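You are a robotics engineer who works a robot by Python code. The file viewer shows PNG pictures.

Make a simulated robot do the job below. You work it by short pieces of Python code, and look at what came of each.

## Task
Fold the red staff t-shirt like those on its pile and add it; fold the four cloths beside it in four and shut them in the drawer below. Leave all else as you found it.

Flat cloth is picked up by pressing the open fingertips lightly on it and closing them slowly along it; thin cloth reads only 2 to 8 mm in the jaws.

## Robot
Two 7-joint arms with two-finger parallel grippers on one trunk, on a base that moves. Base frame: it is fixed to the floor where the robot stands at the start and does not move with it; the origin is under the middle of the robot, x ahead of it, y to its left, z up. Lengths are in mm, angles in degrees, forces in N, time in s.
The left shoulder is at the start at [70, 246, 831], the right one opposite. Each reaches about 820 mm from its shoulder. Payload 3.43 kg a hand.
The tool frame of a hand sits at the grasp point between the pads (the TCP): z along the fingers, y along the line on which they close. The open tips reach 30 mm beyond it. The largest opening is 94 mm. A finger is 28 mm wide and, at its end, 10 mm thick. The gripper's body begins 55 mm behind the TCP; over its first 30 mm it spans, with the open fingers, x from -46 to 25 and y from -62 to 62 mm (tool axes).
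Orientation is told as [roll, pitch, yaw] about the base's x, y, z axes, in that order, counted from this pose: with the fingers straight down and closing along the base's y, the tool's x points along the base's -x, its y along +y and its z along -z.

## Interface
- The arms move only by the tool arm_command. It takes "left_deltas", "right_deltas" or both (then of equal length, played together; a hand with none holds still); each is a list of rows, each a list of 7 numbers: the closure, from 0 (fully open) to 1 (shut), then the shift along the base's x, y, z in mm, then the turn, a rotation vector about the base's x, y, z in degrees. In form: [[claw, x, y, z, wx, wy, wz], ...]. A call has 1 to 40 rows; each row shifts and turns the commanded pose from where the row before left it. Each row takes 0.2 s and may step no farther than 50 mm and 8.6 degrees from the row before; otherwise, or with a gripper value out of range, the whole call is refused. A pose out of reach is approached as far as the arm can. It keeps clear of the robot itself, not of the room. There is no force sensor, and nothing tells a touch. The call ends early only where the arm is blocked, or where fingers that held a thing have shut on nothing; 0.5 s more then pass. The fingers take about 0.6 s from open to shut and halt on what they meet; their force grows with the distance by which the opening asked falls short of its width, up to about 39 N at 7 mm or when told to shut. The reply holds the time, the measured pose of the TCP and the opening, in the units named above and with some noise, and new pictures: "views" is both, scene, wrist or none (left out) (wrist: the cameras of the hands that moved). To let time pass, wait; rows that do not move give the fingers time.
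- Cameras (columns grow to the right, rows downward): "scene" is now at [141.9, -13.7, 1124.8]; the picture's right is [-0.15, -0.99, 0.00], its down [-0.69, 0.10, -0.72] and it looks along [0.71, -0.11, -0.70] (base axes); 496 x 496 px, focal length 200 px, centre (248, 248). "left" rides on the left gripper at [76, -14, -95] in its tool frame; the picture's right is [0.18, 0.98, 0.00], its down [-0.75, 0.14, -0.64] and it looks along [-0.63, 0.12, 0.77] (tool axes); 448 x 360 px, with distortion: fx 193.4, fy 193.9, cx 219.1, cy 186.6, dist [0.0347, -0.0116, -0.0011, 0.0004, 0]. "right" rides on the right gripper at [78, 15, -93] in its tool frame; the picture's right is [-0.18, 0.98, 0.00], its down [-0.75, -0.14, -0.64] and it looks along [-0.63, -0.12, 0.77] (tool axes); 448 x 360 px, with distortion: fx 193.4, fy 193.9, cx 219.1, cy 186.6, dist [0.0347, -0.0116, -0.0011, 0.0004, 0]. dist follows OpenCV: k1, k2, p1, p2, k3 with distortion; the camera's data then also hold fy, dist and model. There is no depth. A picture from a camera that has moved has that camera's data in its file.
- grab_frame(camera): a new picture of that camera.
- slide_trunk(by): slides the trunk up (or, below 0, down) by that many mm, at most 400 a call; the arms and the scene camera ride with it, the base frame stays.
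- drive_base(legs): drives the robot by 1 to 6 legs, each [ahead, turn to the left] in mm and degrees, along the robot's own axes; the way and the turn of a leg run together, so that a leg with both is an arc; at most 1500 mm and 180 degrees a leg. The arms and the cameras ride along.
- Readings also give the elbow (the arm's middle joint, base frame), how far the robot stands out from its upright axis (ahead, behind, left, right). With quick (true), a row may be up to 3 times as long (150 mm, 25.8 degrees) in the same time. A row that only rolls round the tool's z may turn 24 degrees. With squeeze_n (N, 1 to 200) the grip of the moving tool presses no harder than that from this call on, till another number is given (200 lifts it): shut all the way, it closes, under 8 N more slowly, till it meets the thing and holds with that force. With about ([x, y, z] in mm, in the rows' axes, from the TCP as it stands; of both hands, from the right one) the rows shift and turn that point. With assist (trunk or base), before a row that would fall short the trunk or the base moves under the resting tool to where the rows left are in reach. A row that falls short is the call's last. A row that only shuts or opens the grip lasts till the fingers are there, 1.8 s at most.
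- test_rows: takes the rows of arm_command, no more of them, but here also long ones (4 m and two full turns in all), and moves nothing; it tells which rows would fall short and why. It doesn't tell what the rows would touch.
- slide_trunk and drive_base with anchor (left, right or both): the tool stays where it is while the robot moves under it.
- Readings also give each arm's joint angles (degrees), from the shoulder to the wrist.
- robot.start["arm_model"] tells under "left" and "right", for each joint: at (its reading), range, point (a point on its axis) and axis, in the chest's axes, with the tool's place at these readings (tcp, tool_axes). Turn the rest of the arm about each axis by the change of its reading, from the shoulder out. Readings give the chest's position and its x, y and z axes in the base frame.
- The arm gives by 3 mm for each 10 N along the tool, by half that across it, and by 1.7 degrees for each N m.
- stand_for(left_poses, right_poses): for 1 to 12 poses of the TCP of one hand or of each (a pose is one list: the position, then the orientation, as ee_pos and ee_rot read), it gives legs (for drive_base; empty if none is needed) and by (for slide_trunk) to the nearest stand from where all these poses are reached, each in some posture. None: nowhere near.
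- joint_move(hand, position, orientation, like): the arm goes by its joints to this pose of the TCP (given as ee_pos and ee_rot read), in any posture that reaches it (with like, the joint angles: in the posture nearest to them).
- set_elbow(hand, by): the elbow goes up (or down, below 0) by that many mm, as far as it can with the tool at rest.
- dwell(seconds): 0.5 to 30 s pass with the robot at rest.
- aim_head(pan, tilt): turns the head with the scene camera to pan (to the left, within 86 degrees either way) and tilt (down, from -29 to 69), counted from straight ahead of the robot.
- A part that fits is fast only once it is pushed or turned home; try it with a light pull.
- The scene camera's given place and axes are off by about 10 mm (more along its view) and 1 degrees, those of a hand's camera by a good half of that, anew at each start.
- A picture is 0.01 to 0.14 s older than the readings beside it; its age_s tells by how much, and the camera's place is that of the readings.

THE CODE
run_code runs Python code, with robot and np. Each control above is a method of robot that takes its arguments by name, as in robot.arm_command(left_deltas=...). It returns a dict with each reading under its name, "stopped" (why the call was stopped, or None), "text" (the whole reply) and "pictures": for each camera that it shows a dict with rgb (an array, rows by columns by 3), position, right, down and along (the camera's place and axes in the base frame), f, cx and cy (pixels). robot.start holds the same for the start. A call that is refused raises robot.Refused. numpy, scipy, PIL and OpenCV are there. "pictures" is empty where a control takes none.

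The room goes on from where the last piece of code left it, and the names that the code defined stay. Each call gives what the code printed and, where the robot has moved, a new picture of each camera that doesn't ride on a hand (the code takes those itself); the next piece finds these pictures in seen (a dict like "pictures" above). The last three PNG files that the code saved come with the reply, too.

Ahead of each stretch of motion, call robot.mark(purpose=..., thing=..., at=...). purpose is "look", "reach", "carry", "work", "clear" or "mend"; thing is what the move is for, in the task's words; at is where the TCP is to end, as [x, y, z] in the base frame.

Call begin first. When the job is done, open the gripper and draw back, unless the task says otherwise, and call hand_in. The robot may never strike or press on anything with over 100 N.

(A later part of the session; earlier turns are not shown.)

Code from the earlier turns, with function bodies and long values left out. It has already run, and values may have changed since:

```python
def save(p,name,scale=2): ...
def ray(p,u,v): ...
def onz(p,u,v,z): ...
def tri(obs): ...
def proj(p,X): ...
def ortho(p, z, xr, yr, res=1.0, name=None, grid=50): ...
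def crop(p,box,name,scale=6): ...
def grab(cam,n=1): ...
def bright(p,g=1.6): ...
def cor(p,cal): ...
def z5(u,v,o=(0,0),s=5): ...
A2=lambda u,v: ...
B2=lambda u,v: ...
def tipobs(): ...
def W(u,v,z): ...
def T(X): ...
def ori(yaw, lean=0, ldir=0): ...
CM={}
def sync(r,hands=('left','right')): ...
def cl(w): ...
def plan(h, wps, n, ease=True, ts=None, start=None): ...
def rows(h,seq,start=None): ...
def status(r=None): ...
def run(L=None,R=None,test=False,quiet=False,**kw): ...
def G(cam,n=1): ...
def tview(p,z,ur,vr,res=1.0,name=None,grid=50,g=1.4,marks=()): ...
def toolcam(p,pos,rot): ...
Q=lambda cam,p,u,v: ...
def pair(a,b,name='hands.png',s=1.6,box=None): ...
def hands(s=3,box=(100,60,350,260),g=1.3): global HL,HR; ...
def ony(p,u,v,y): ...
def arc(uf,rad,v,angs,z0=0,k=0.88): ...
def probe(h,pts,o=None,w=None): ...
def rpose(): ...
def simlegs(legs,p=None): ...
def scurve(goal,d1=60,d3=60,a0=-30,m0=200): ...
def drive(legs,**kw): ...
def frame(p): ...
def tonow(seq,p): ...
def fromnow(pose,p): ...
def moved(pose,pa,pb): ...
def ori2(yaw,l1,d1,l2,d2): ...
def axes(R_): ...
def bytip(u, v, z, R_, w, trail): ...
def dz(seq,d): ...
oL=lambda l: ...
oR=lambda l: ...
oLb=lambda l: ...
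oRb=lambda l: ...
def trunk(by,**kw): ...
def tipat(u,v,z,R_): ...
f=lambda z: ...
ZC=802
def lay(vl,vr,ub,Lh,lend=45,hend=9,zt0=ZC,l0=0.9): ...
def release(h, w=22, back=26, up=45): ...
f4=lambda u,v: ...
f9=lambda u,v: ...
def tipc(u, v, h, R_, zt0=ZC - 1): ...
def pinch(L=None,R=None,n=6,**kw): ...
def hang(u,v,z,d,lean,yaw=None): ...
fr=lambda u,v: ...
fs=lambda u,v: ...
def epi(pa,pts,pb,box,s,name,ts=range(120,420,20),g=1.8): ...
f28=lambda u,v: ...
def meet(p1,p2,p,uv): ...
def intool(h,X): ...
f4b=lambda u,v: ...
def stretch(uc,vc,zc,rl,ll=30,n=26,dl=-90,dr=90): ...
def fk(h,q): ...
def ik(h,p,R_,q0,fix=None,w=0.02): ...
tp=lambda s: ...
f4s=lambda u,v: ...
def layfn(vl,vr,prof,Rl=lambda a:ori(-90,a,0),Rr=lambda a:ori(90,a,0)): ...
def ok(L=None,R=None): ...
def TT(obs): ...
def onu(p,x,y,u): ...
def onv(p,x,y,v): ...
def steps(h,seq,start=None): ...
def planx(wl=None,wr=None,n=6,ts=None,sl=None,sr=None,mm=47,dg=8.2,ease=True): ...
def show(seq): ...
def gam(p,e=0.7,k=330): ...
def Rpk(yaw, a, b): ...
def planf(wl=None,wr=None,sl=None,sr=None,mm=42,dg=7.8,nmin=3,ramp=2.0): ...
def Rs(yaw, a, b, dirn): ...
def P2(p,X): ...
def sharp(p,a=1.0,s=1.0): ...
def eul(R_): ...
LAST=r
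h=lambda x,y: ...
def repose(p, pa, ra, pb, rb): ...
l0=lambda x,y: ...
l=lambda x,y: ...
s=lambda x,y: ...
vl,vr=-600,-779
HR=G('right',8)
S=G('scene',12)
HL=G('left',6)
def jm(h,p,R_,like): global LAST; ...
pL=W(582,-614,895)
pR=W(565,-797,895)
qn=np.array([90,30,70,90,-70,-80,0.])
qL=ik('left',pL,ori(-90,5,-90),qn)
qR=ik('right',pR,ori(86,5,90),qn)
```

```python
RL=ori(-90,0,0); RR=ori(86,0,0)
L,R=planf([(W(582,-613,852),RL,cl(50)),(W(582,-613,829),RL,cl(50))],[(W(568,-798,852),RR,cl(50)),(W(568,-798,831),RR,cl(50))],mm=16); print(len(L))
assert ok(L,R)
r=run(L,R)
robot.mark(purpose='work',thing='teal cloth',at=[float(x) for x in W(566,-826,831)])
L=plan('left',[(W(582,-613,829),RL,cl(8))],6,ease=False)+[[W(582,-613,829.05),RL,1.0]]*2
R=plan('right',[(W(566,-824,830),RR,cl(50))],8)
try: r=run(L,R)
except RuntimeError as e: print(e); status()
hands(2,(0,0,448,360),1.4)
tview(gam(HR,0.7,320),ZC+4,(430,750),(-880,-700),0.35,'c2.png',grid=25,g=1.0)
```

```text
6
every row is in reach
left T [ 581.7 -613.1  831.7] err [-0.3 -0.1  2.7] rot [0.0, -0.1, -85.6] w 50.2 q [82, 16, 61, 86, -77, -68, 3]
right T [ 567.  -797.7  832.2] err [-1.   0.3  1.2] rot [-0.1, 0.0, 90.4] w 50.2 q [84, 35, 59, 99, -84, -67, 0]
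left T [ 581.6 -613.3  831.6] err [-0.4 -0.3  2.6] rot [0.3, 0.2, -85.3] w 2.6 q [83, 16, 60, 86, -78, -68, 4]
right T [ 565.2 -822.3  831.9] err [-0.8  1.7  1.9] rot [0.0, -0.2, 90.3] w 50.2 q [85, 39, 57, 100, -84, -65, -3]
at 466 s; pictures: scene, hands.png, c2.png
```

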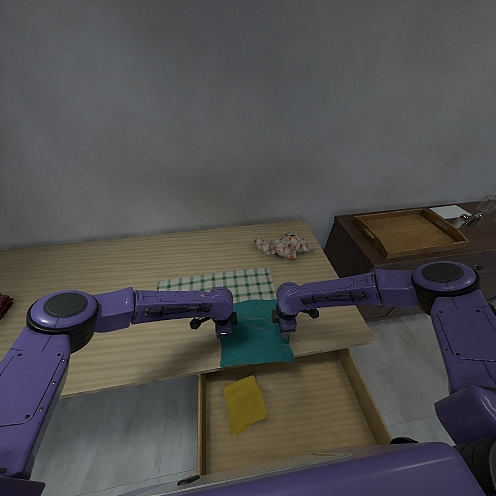

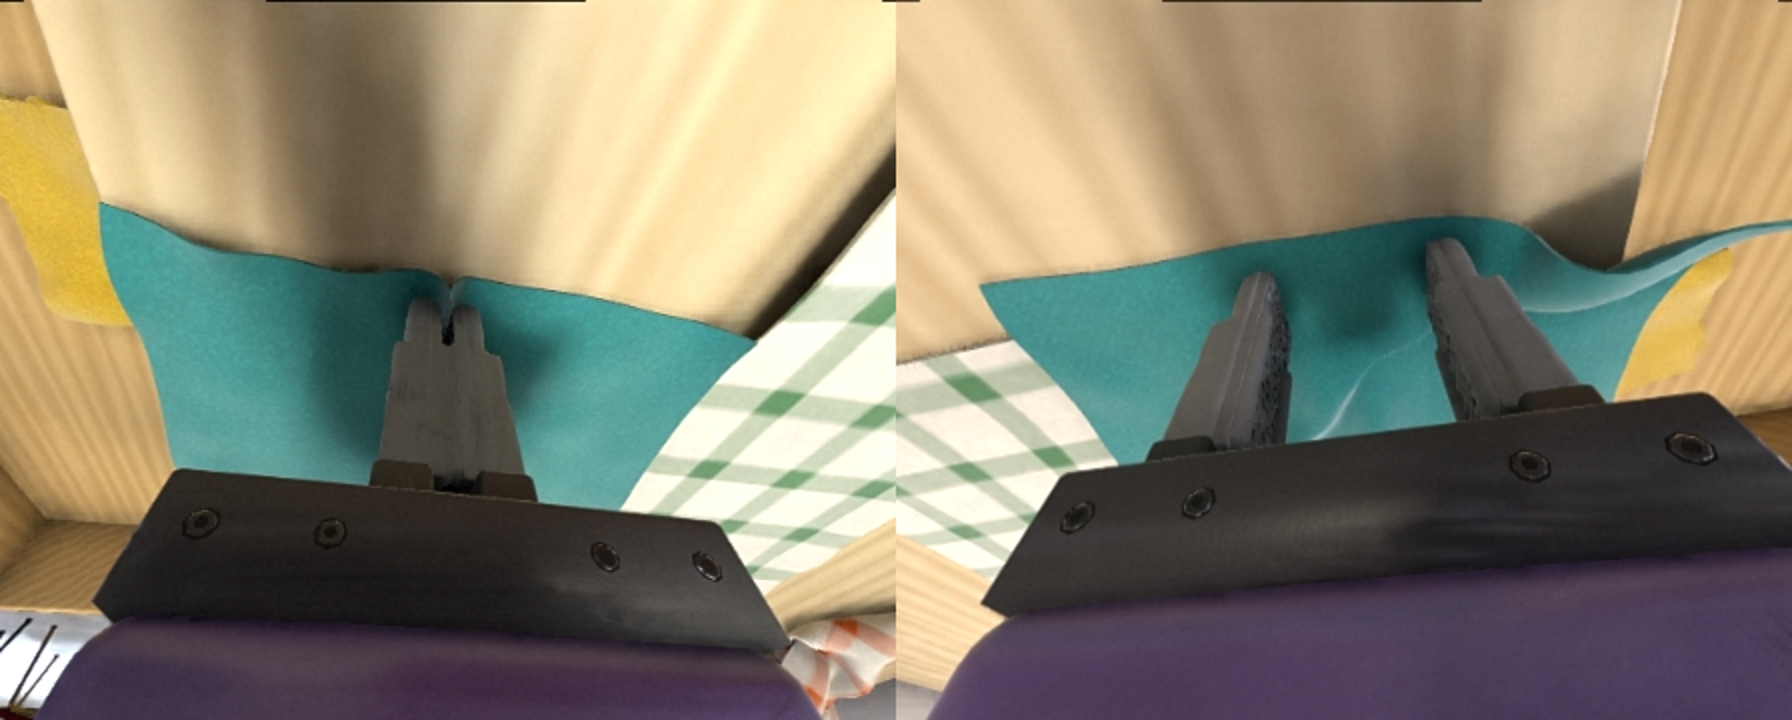

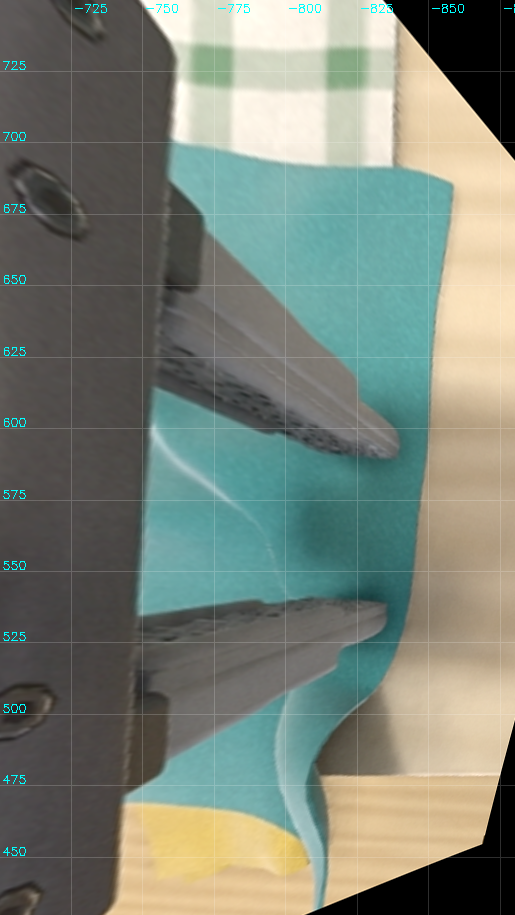

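```python
RR=ori(84,0,0)
R=plan('right',[(W(564,-823,838),RR,cl(50)),(W(554,-820,838),RR,cl(50)),(W(554,-820,829),RR,cl(50))],4,ease=False,ts=[1,2.5,4])
r=run(R=R)
r=pinch(R=(0,0),n=6)
assert 1.5<r['right_width']<9 and r['left_width']>1.5
L,R=planf([tipat(600,-600,802+150,ori(-90,4,0))+(1.0,)],[tipat(600,-811,802+150,ori(90,4,0))+(1.0,)],mm=22); print(len(L))
assert ok(L,R)
r=run(L,R)
hands(2,(0,0,448,360),1.4)
S=G('scene',3); crop(gam(S,0.6,380),(190,250,320,380),'c1.png',8)
```

```text
left T [ 581.7 -613.3  831.6] err [-0.3 -0.3  2.6] rot [0.3, 0.3, -85.4] w 2.6 q [83, 16, 60, 86, -77, -68, 4]
right T [ 553.6 -820.1  831.7] err [-0.4 -0.1  2.7] rot [0.0, -0.2, 88.5] w 50.2 q [85, 40, 57, 103, -86, -66, 2]
left T [ 581.6 -613.3  831.6] err [-0.4 -0.3  2.6] rot [0.4, 0.2, -85.4] w 2.6 q [83, 16, 60, 86, -77, -68, 4]
right T [ 553.9 -819.7  831.5] err [-0.1  0.3  2.5] rot [-0.1, 0.0, 88.6] w 2.6 q [85, 40, 57, 103, -86, -66, 2]
9
every row is in reach
left T [ 598.2 -599.7  981.9] err [ 0.3  0.3 -0. ] rot [3.9, -0.1, -85.4] w 2.6 q [101, 25, 65, 101, -65, -80, 8]
right T [ 597.6 -810.8  981.7] err [-0.3  0.2 -0.2] rot [-3.7, 0.1, 94.3] w 2.6 q [103, 43, 62, 109, -68, -80, -3]
at 473 s; pictures: scene, hands.png, c1.png
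```

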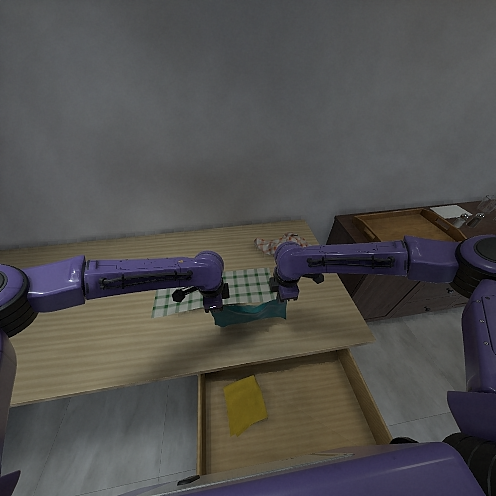

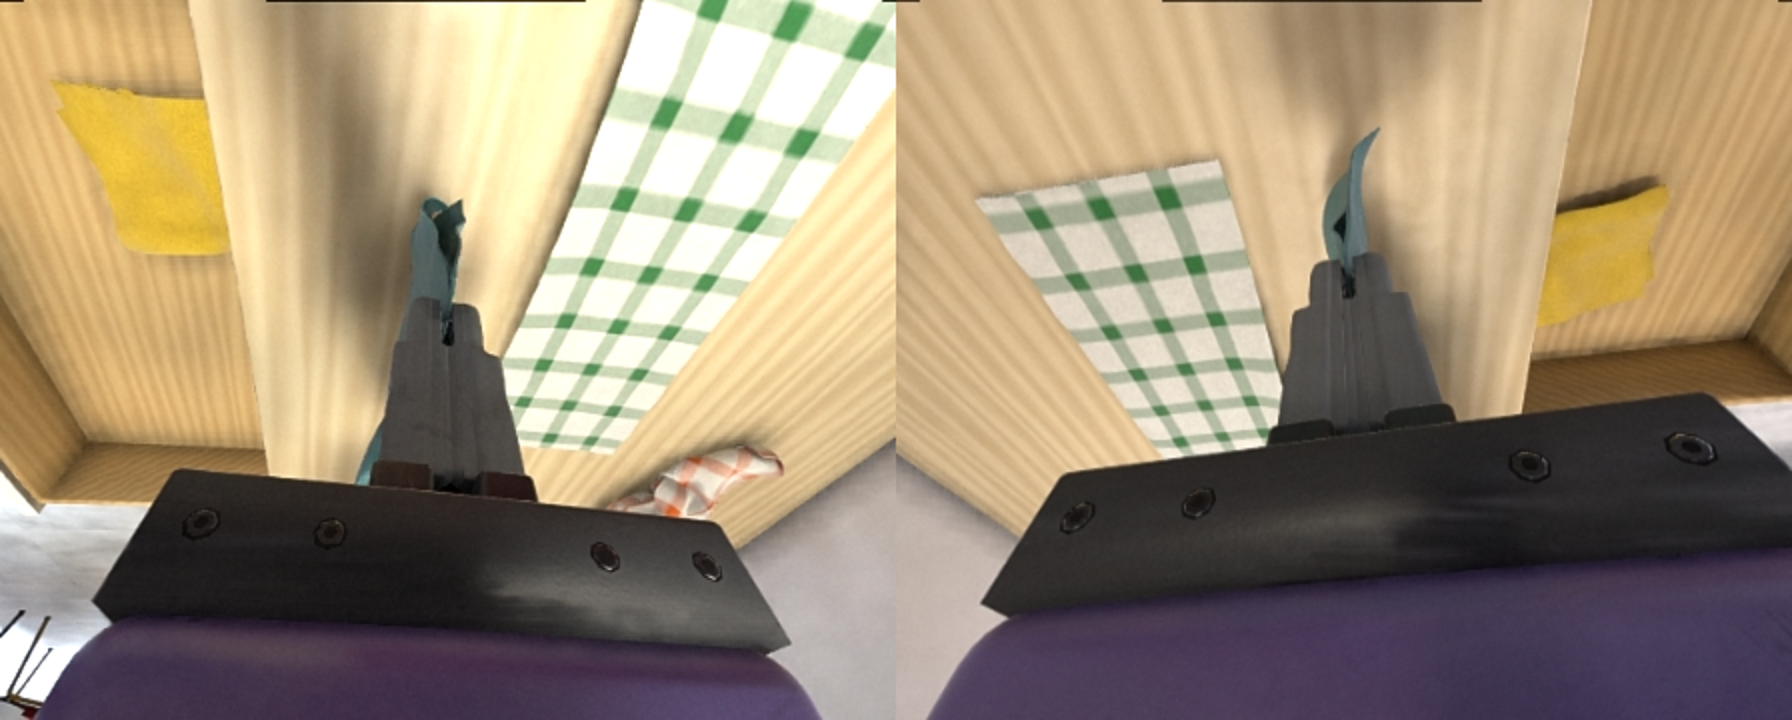

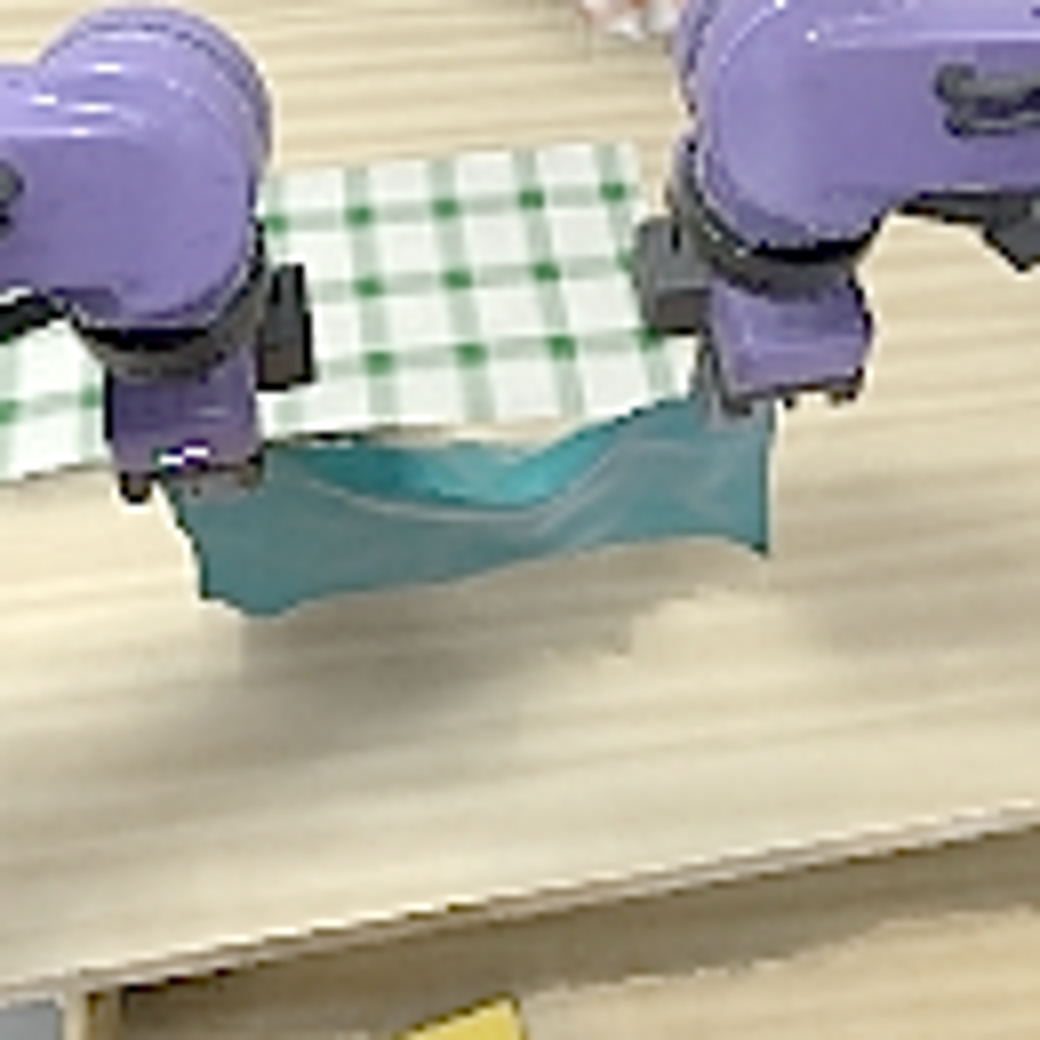

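```python
prof=[(668,142,6),(655,116,12),(612,74,20),(572,38,27),(545,18,31),(530,10,32)]
WL,WR=layfn(-597,-815,prof)
L,R=planf(WL[:1],WR[:1],mm=22); r=run(L,R)
S=G('scene',2); crop(gam(S,0.6,380),(190,240,320,360),'c1.png',8)
```

```text
left T [ 664.5 -596.6  973.5] err [-0.3  0.4 -0.3] rot [5.9, 0.1, -85.5] w 2.6 q [97, 21, 67, 86, -65, -80, -2]
right T [ 665.1 -814.9  973.1] err [ 0.3  0.1 -0.7] rot [-5.9, 0.1, 94.4] w 2.6 q [98, 37, 66, 94, -68, -79, -12]
at 475 s; pictures: scene, c1.png
```

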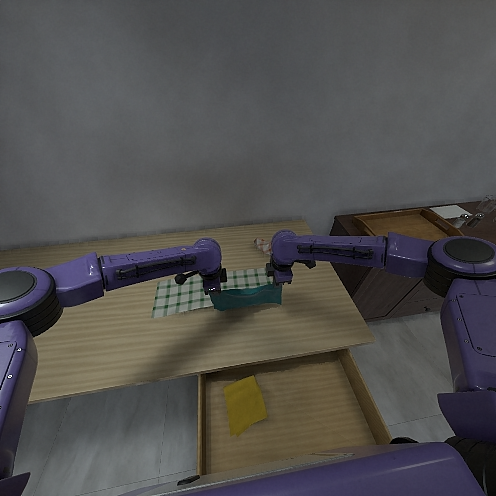

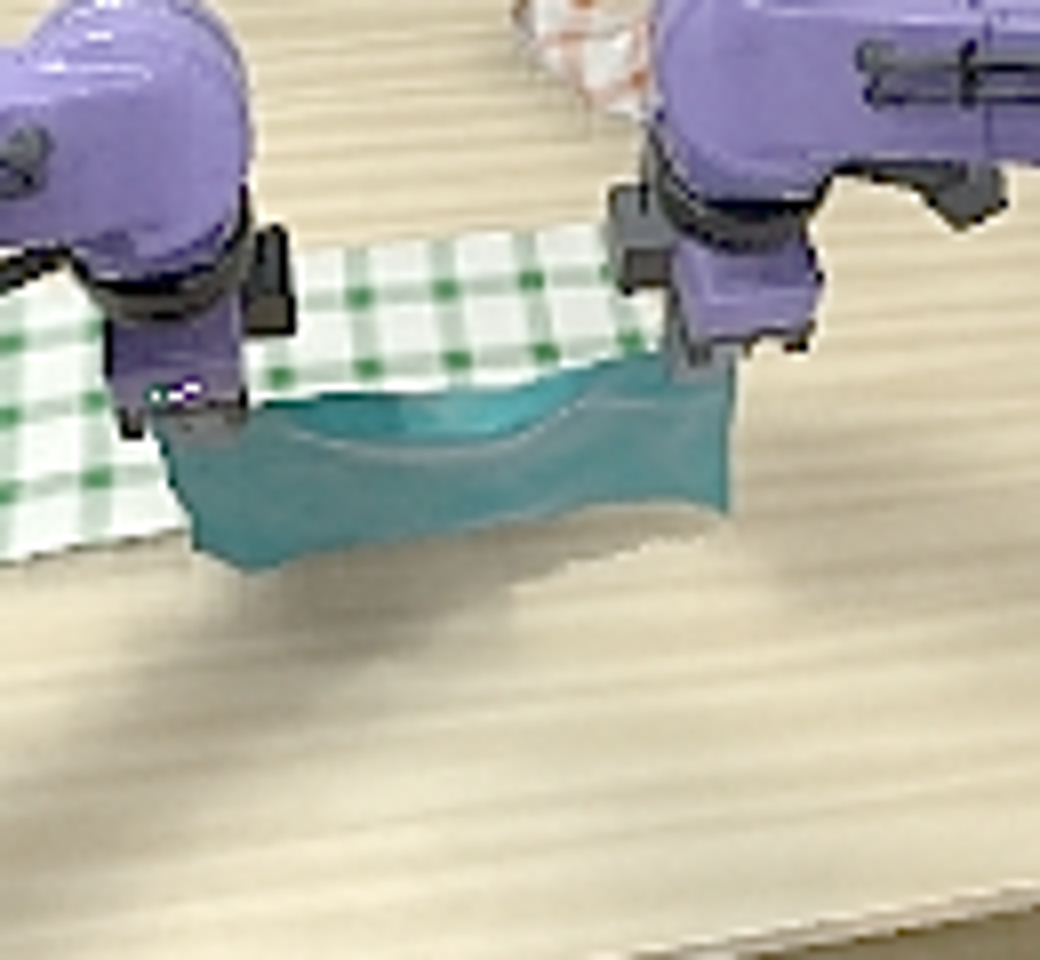

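```python
import inspect
print(status())
print(vl,vr)
```

```text
left T [ 664.5 -596.6  973.5] err [-0.3  0.4 -0.3] rot [5.9, 0.1, -85.5] w 2.6 q [97, 21, 67, 86, -65, -80, -2]
right T [ 665.1 -814.9  973.1] err [ 0.3  0.1 -0.7] rot [-5.9, 0.1, 94.4] w 2.6 q [98, 37, 66, 94, -68, -79, -12]
None
-600 -779
at 475 s; pictures: none, as the robot has not moved
```

```python
S=G('scene');crop(S,(100,60,400,360),'s.png',3.3)
hands(2,(0,0,448,360))
```

```text
at 476 s; pictures: s.png, hands.png
```

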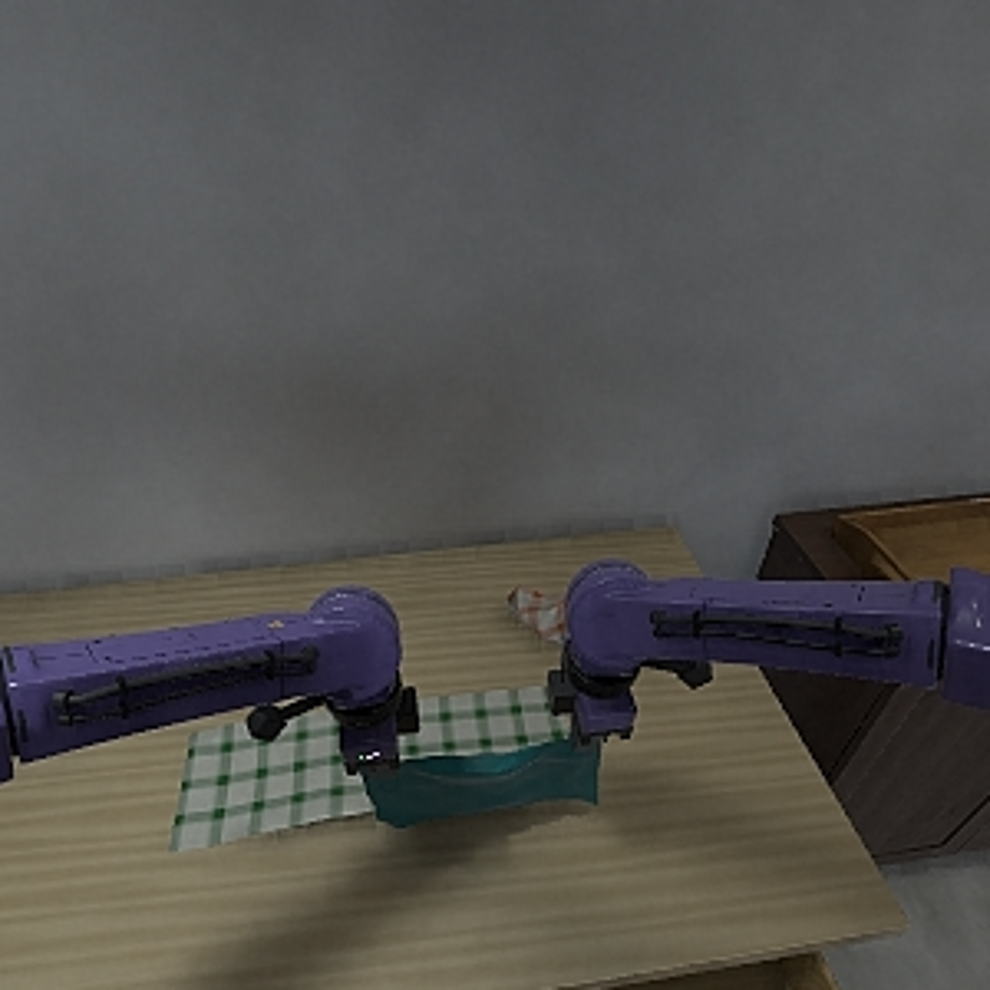

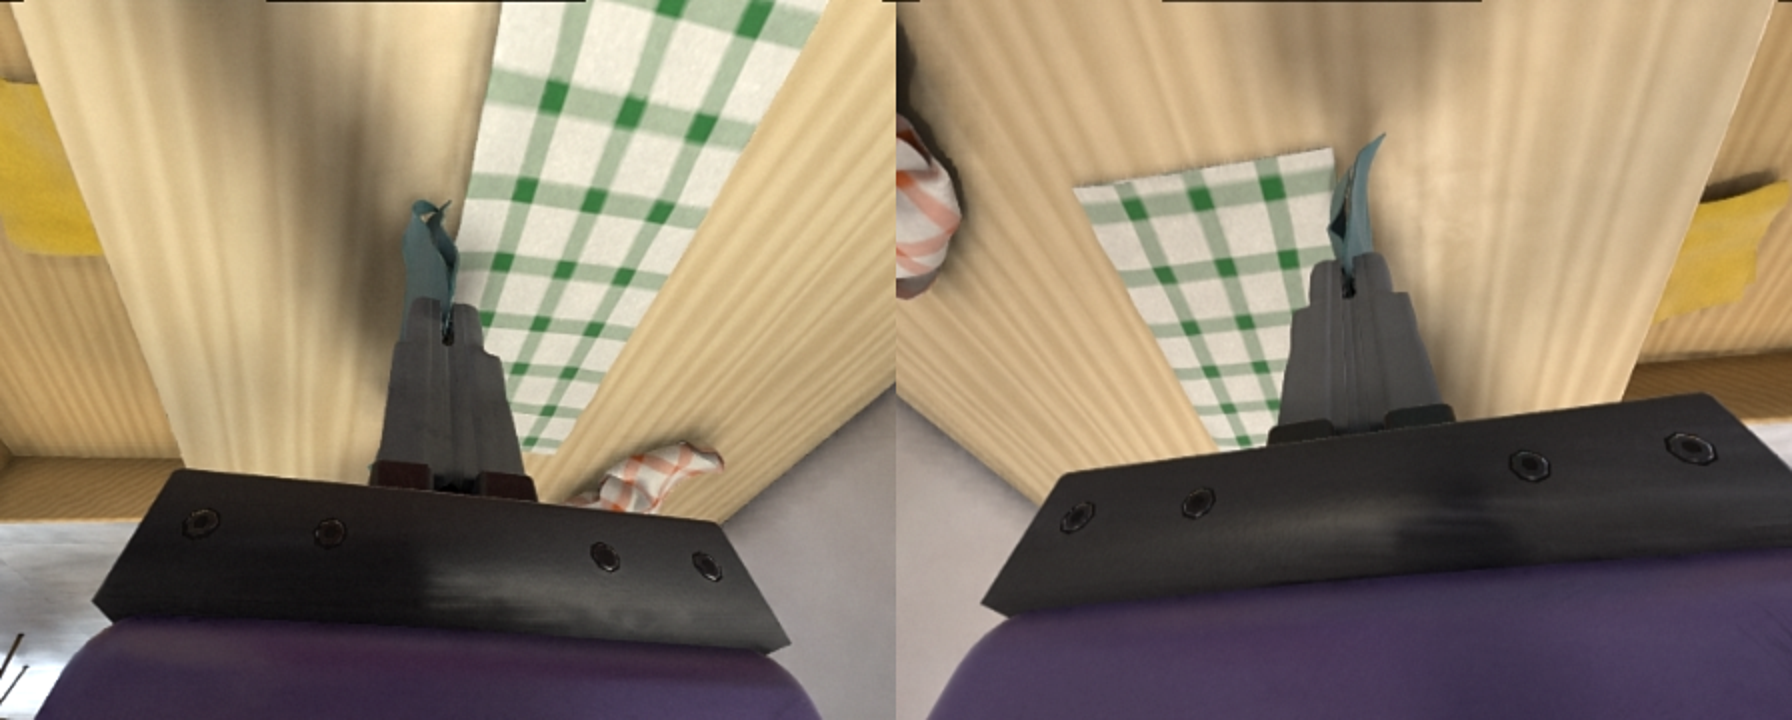

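```python
vl,vr=-594.5,-817
prof=[(668,142,6),(655,116,12),(612,74,20),(572,38,27),(545,18,31),(530,10,32)]
WL,WR=layfn(vl,vr,prof)
robot.mark(purpose='work',thing='teal cloth',at=[float(x) for x in WL[-1][0]])
L,R=planf(WL[1:],WR[1:],mm=30)
print(len(L),ok(L,R))
run(L,R)
S=G('scene');crop(S,(130,200,380,400),'s.png',4)
hands(2,(0,0,448,360))
```

```text
every row is in reach
9 True
left T [ 514.2 -594.3  837.2] err [ 0.1  0.2 -0.2] rot [31.8, -0.2, -85.5] w 2.6 q [84, 19, 49, 116, -127, -83, 57]
right T [ 513.8 -817.3  837.7] err [-0.3 -0.3  0.3] rot [-32.1, 0.0, 94.5] w 2.6 q [77, 48, 52, 124, -143, -76, 39]
at 478 s; pictures: scene, s.png, hands.png
```

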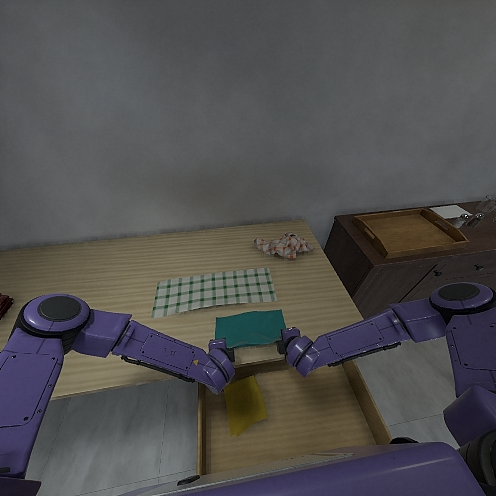

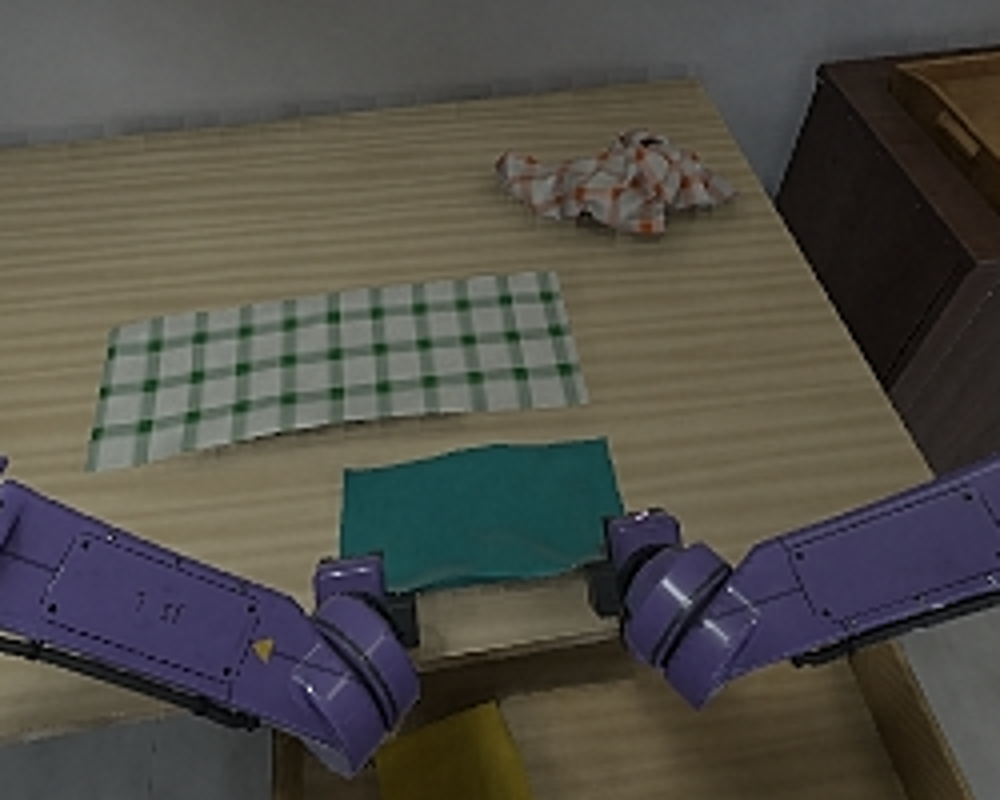

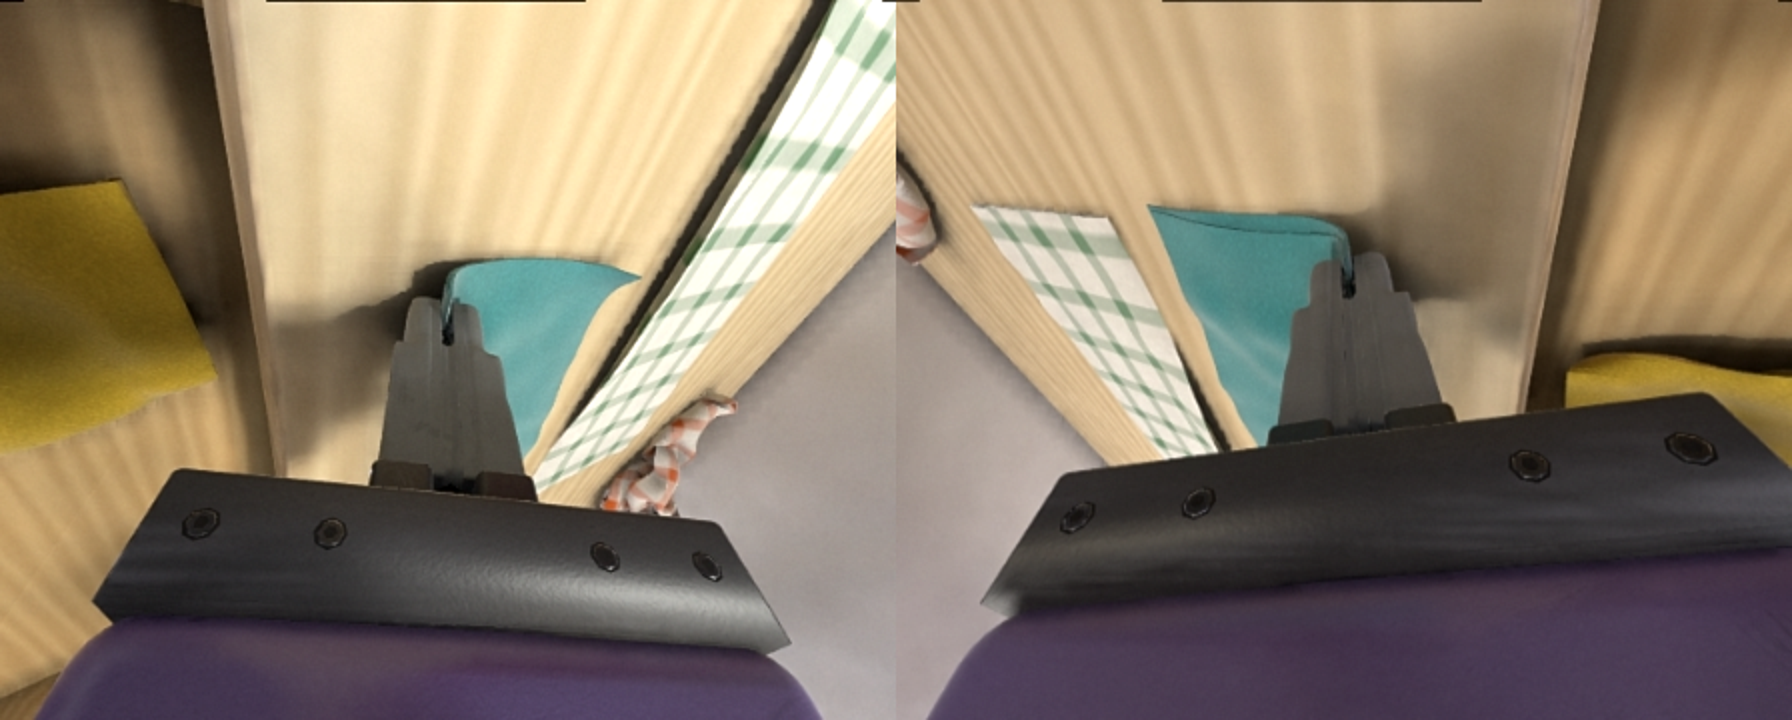

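```python
wl=release('left',22,26,50);wr=release('right',22,26,50)
robot.mark(purpose='clear',thing='teal cloth',at=[float(x) for x in wl[-1][0]])
L=plan('left',wl,10,ts=[3,6,10]);R=plan('right',wr,10,ts=[3,6,10])
print(ok(L,R))
run(L,R)
S=G('scene',3);tview(S,804,(440,900),(-950,-450),0.5,'t.png')
hands(2,(0,0,448,360))
```

```text
every row is in reach
True
left T [ 481.2 -594.1  892.6] err [0.  0.4 0.1] rot [32.2, -0.3, -85.5] w 22.4 q [89, 21, 52, 128, -119, -92, 63]
right T [ 481.  -817.8  892.7] err [-0.1 -0.8  0.2] rot [-31.9, -0.1, 94.5] w 21.8 q [83, 54, 52, 138, -138, -84, 40]
at 481 s; pictures: scene, t.png, hands.png
```

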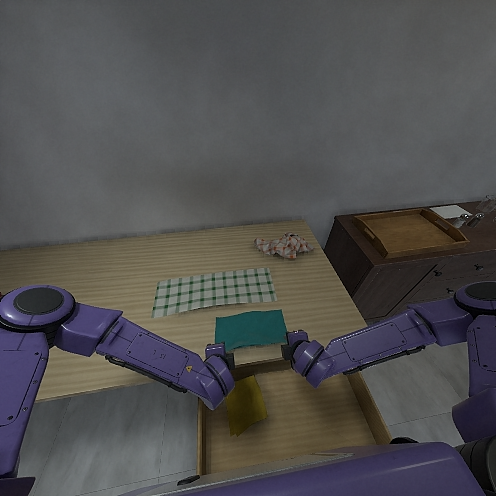

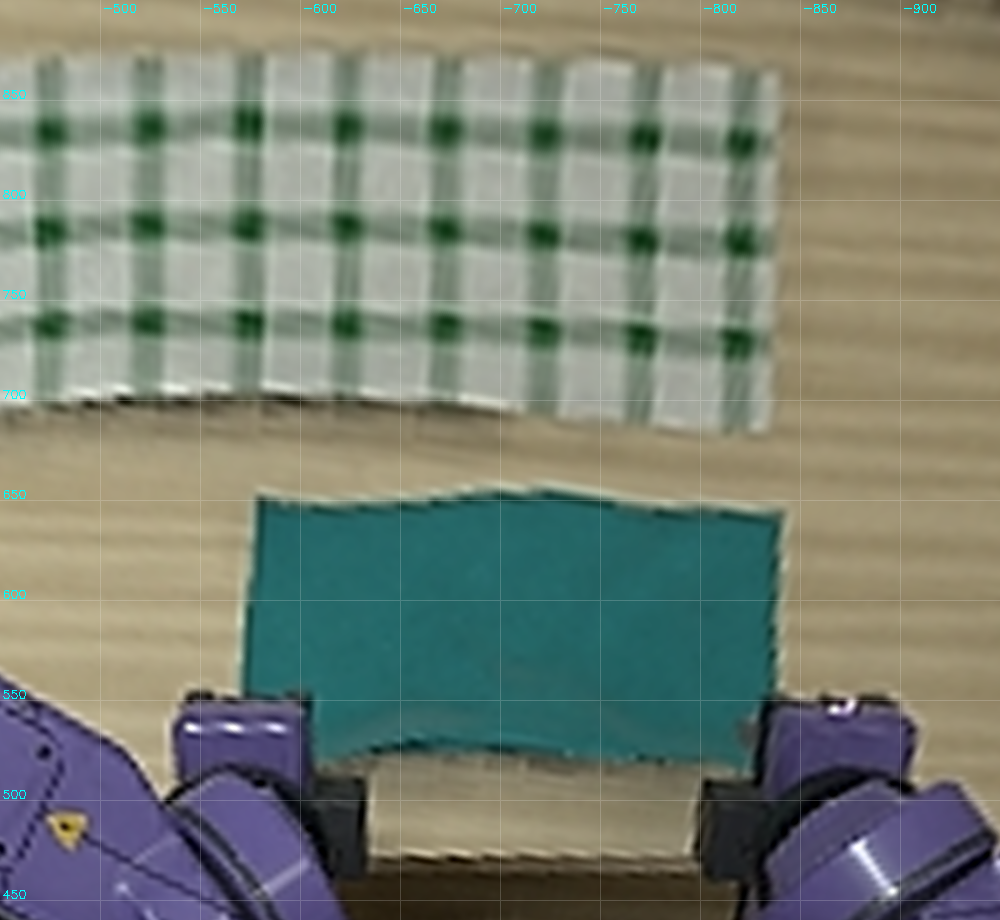

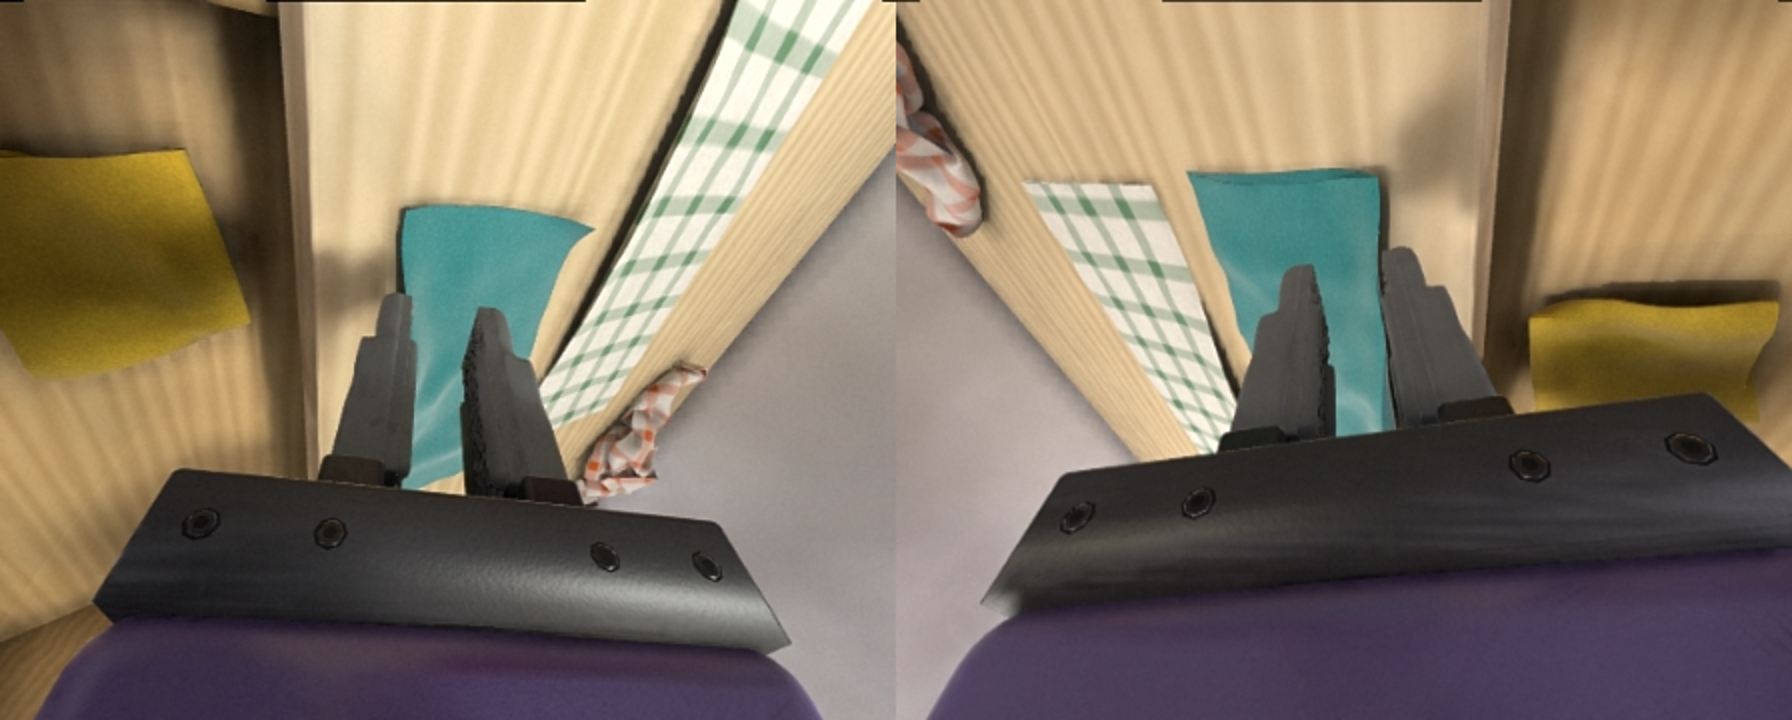

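```python
Rp=ori(-2,0,0)
wr=[(tipc(560,-745,70,ori(35,12,0)),ori(35,12,0),cl(60)),(tipc(585,-705,35,Rp),Rp,cl(72))]
wl=[(W(560,-490,965),ori(-110,25,0),cl(45)),(W(690,-440,985),ori(-135,25,0),cl(72))]
L,R=planf(wl,wr);print(len(L),ok(L,R))
# lay test
def Rl_(a): return ori(0,a,90)
w2=[(tipc(585,-705,-5,Rp),Rp),tipat(585,-705,802+135,Rp),tipat(420,-600,802+125,Rl_(6)),tipat(388,-585,664+135,Rl_(10)),tipat(388,-600,664+108,Rl_(14)),tipat(388,-660,664+58,Rl_(28)),tipat(388,-705,664+30,Rl_(40))]
_,R2=planf(None,w2,sr=R[-1])
t=run(L+[L[-1]]*len(R2),R+R2,test=True)
```

```text
every row is in reach
15 True
every row is in reach
at 481 s; pictures: scene
```

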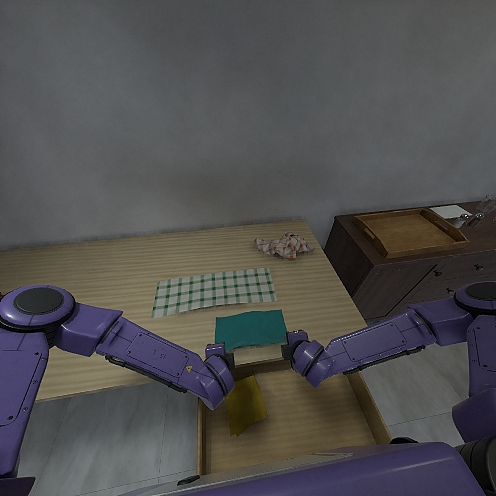

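```python
robot.mark(purpose='reach',thing='teal cloth',at=[float(x) for x in tipc(585,-705,-5,Rp)])
run(L,R)
S=G('scene',3);tview(S,804,(440,900),(-950,-450),0.5,'t.png')
HR=G('right',2);tview(HR,805,(440,760),(-900,-510),0.4,'r.png',marks=[(585,-705)])
hands(2,(0,0,448,360))
```

```text
left T [ 690.5 -439.9  985.3] err [0.5 0.1 0.3] rot [18.3, 17.3, -127.8] w 70.4 q [112, 44, 48, 105, -92, -57, -50]
right T [ 584.6 -705.6  865.7] err [-0.4 -0.6 -0.3] rot [0.0, -0.1, 2.5] w 73.0 q [76, 24, 75, 92, -80, -83, 97]
at 484 s; pictures: scene, t.png, r.png, hands.png
```

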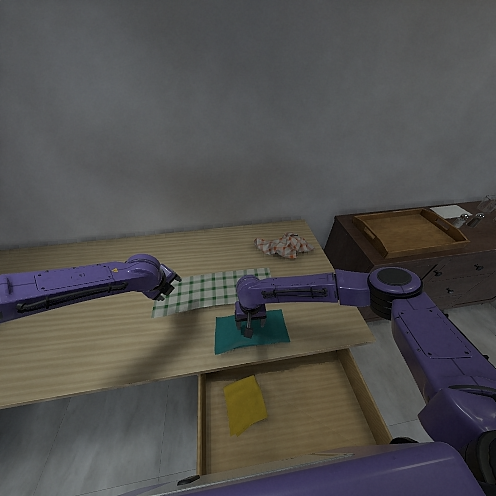

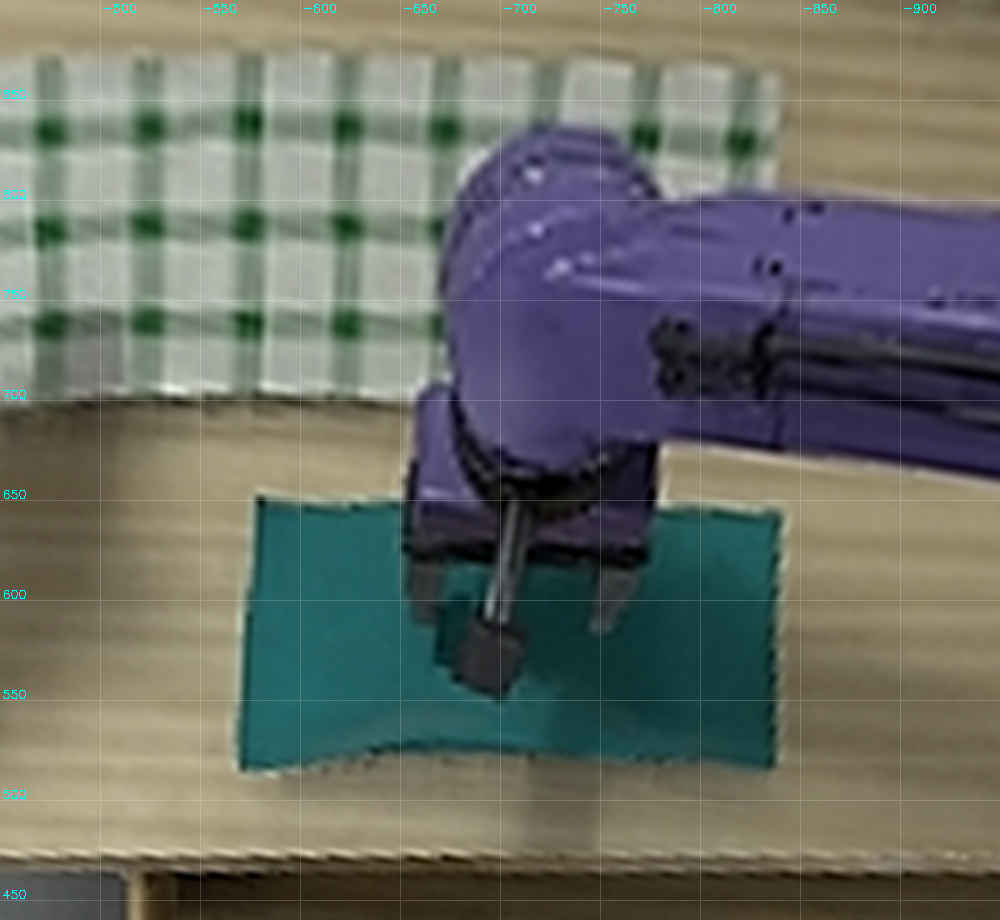

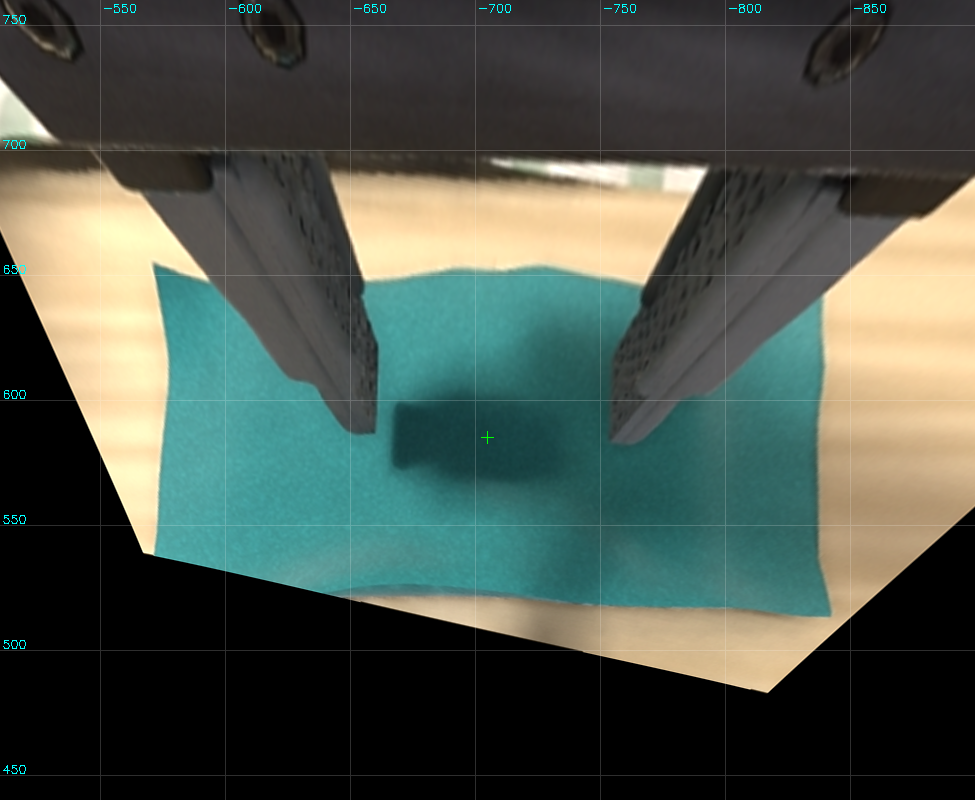

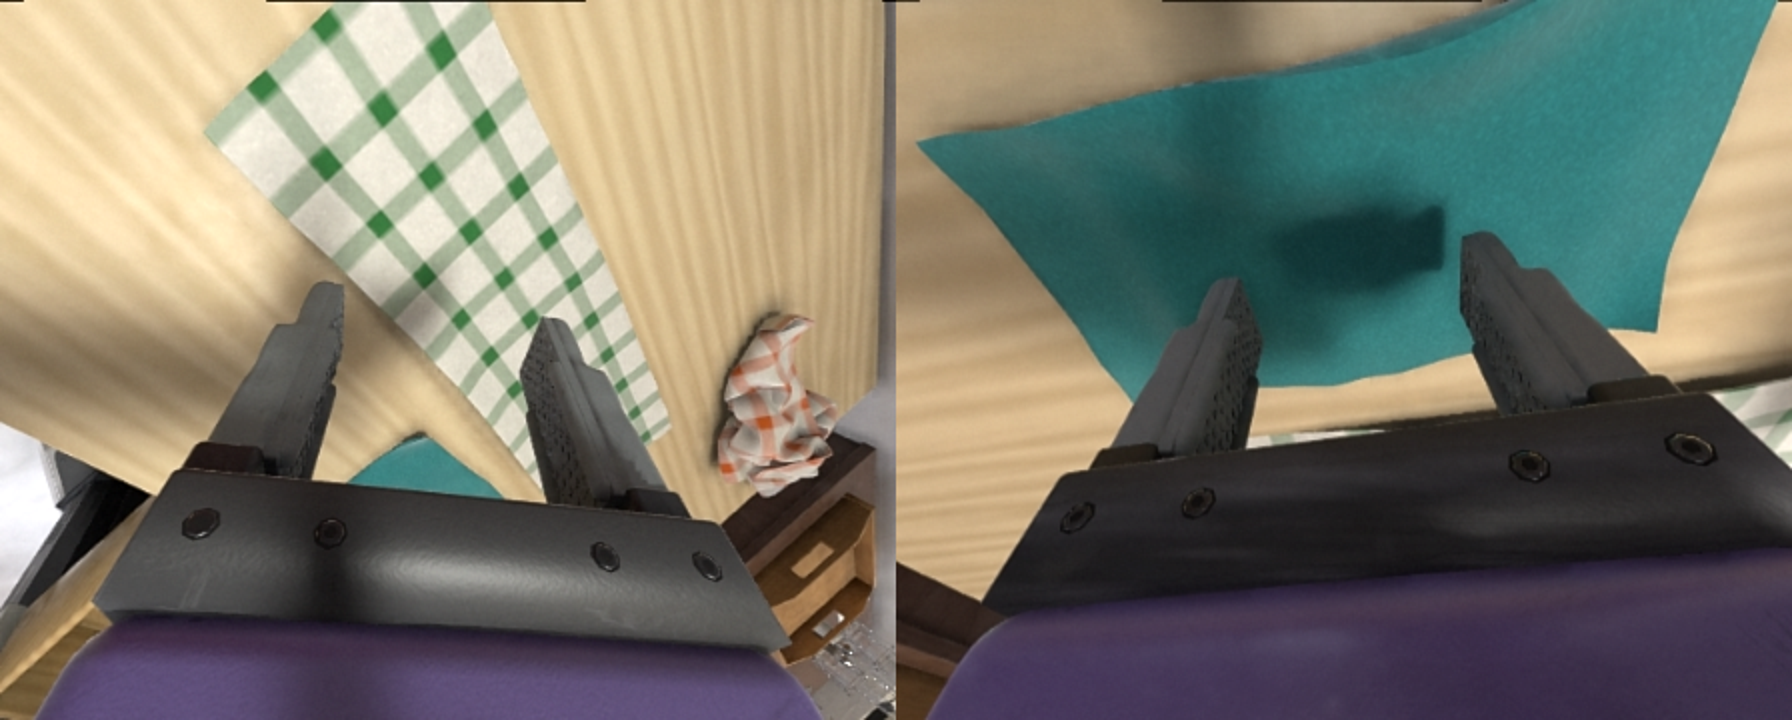

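```python
Rp=ori(-1,0,0)
R=plan('right',[(tipc(582,-706,-5,Rp),Rp)],4)
run(None,R)
pinch(R=(0,0),n=9)
hands(2,(0,0,448,360))
S=G('scene',3);tview(S,804,(440,900),(-950,-450),0.5,'t.png')
```

```text
left T [ 689.3 -439.9  985.6] err [-0.7  0.1  0.6] rot [18.4, 17.3, -127.7] w 70.4 q [112, 44, 48, 105, -92, -57, -50]
right T [ 582.1 -705.7  831.8] err [0.1 0.3 5.8] rot [0.0, -0.3, 3.4] w 70.4 q [72, 23, 74, 88, -84, -80, 94]
left T [ 688.9 -439.9  985.7] err [-1.1  0.1  0.7] rot [18.4, 17.3, -127.7] w 70.4 q [112, 44, 48, 106, -92, -57, -50]
right T [ 582.3 -705.3  831.8] err [0.3 0.7 5.8] rot [0.3, -0.2, 3.5] w 6.4 q [72, 23, 74, 88, -84, -79, 93]
at 495 s; pictures: scene, hands.png, t.png
```

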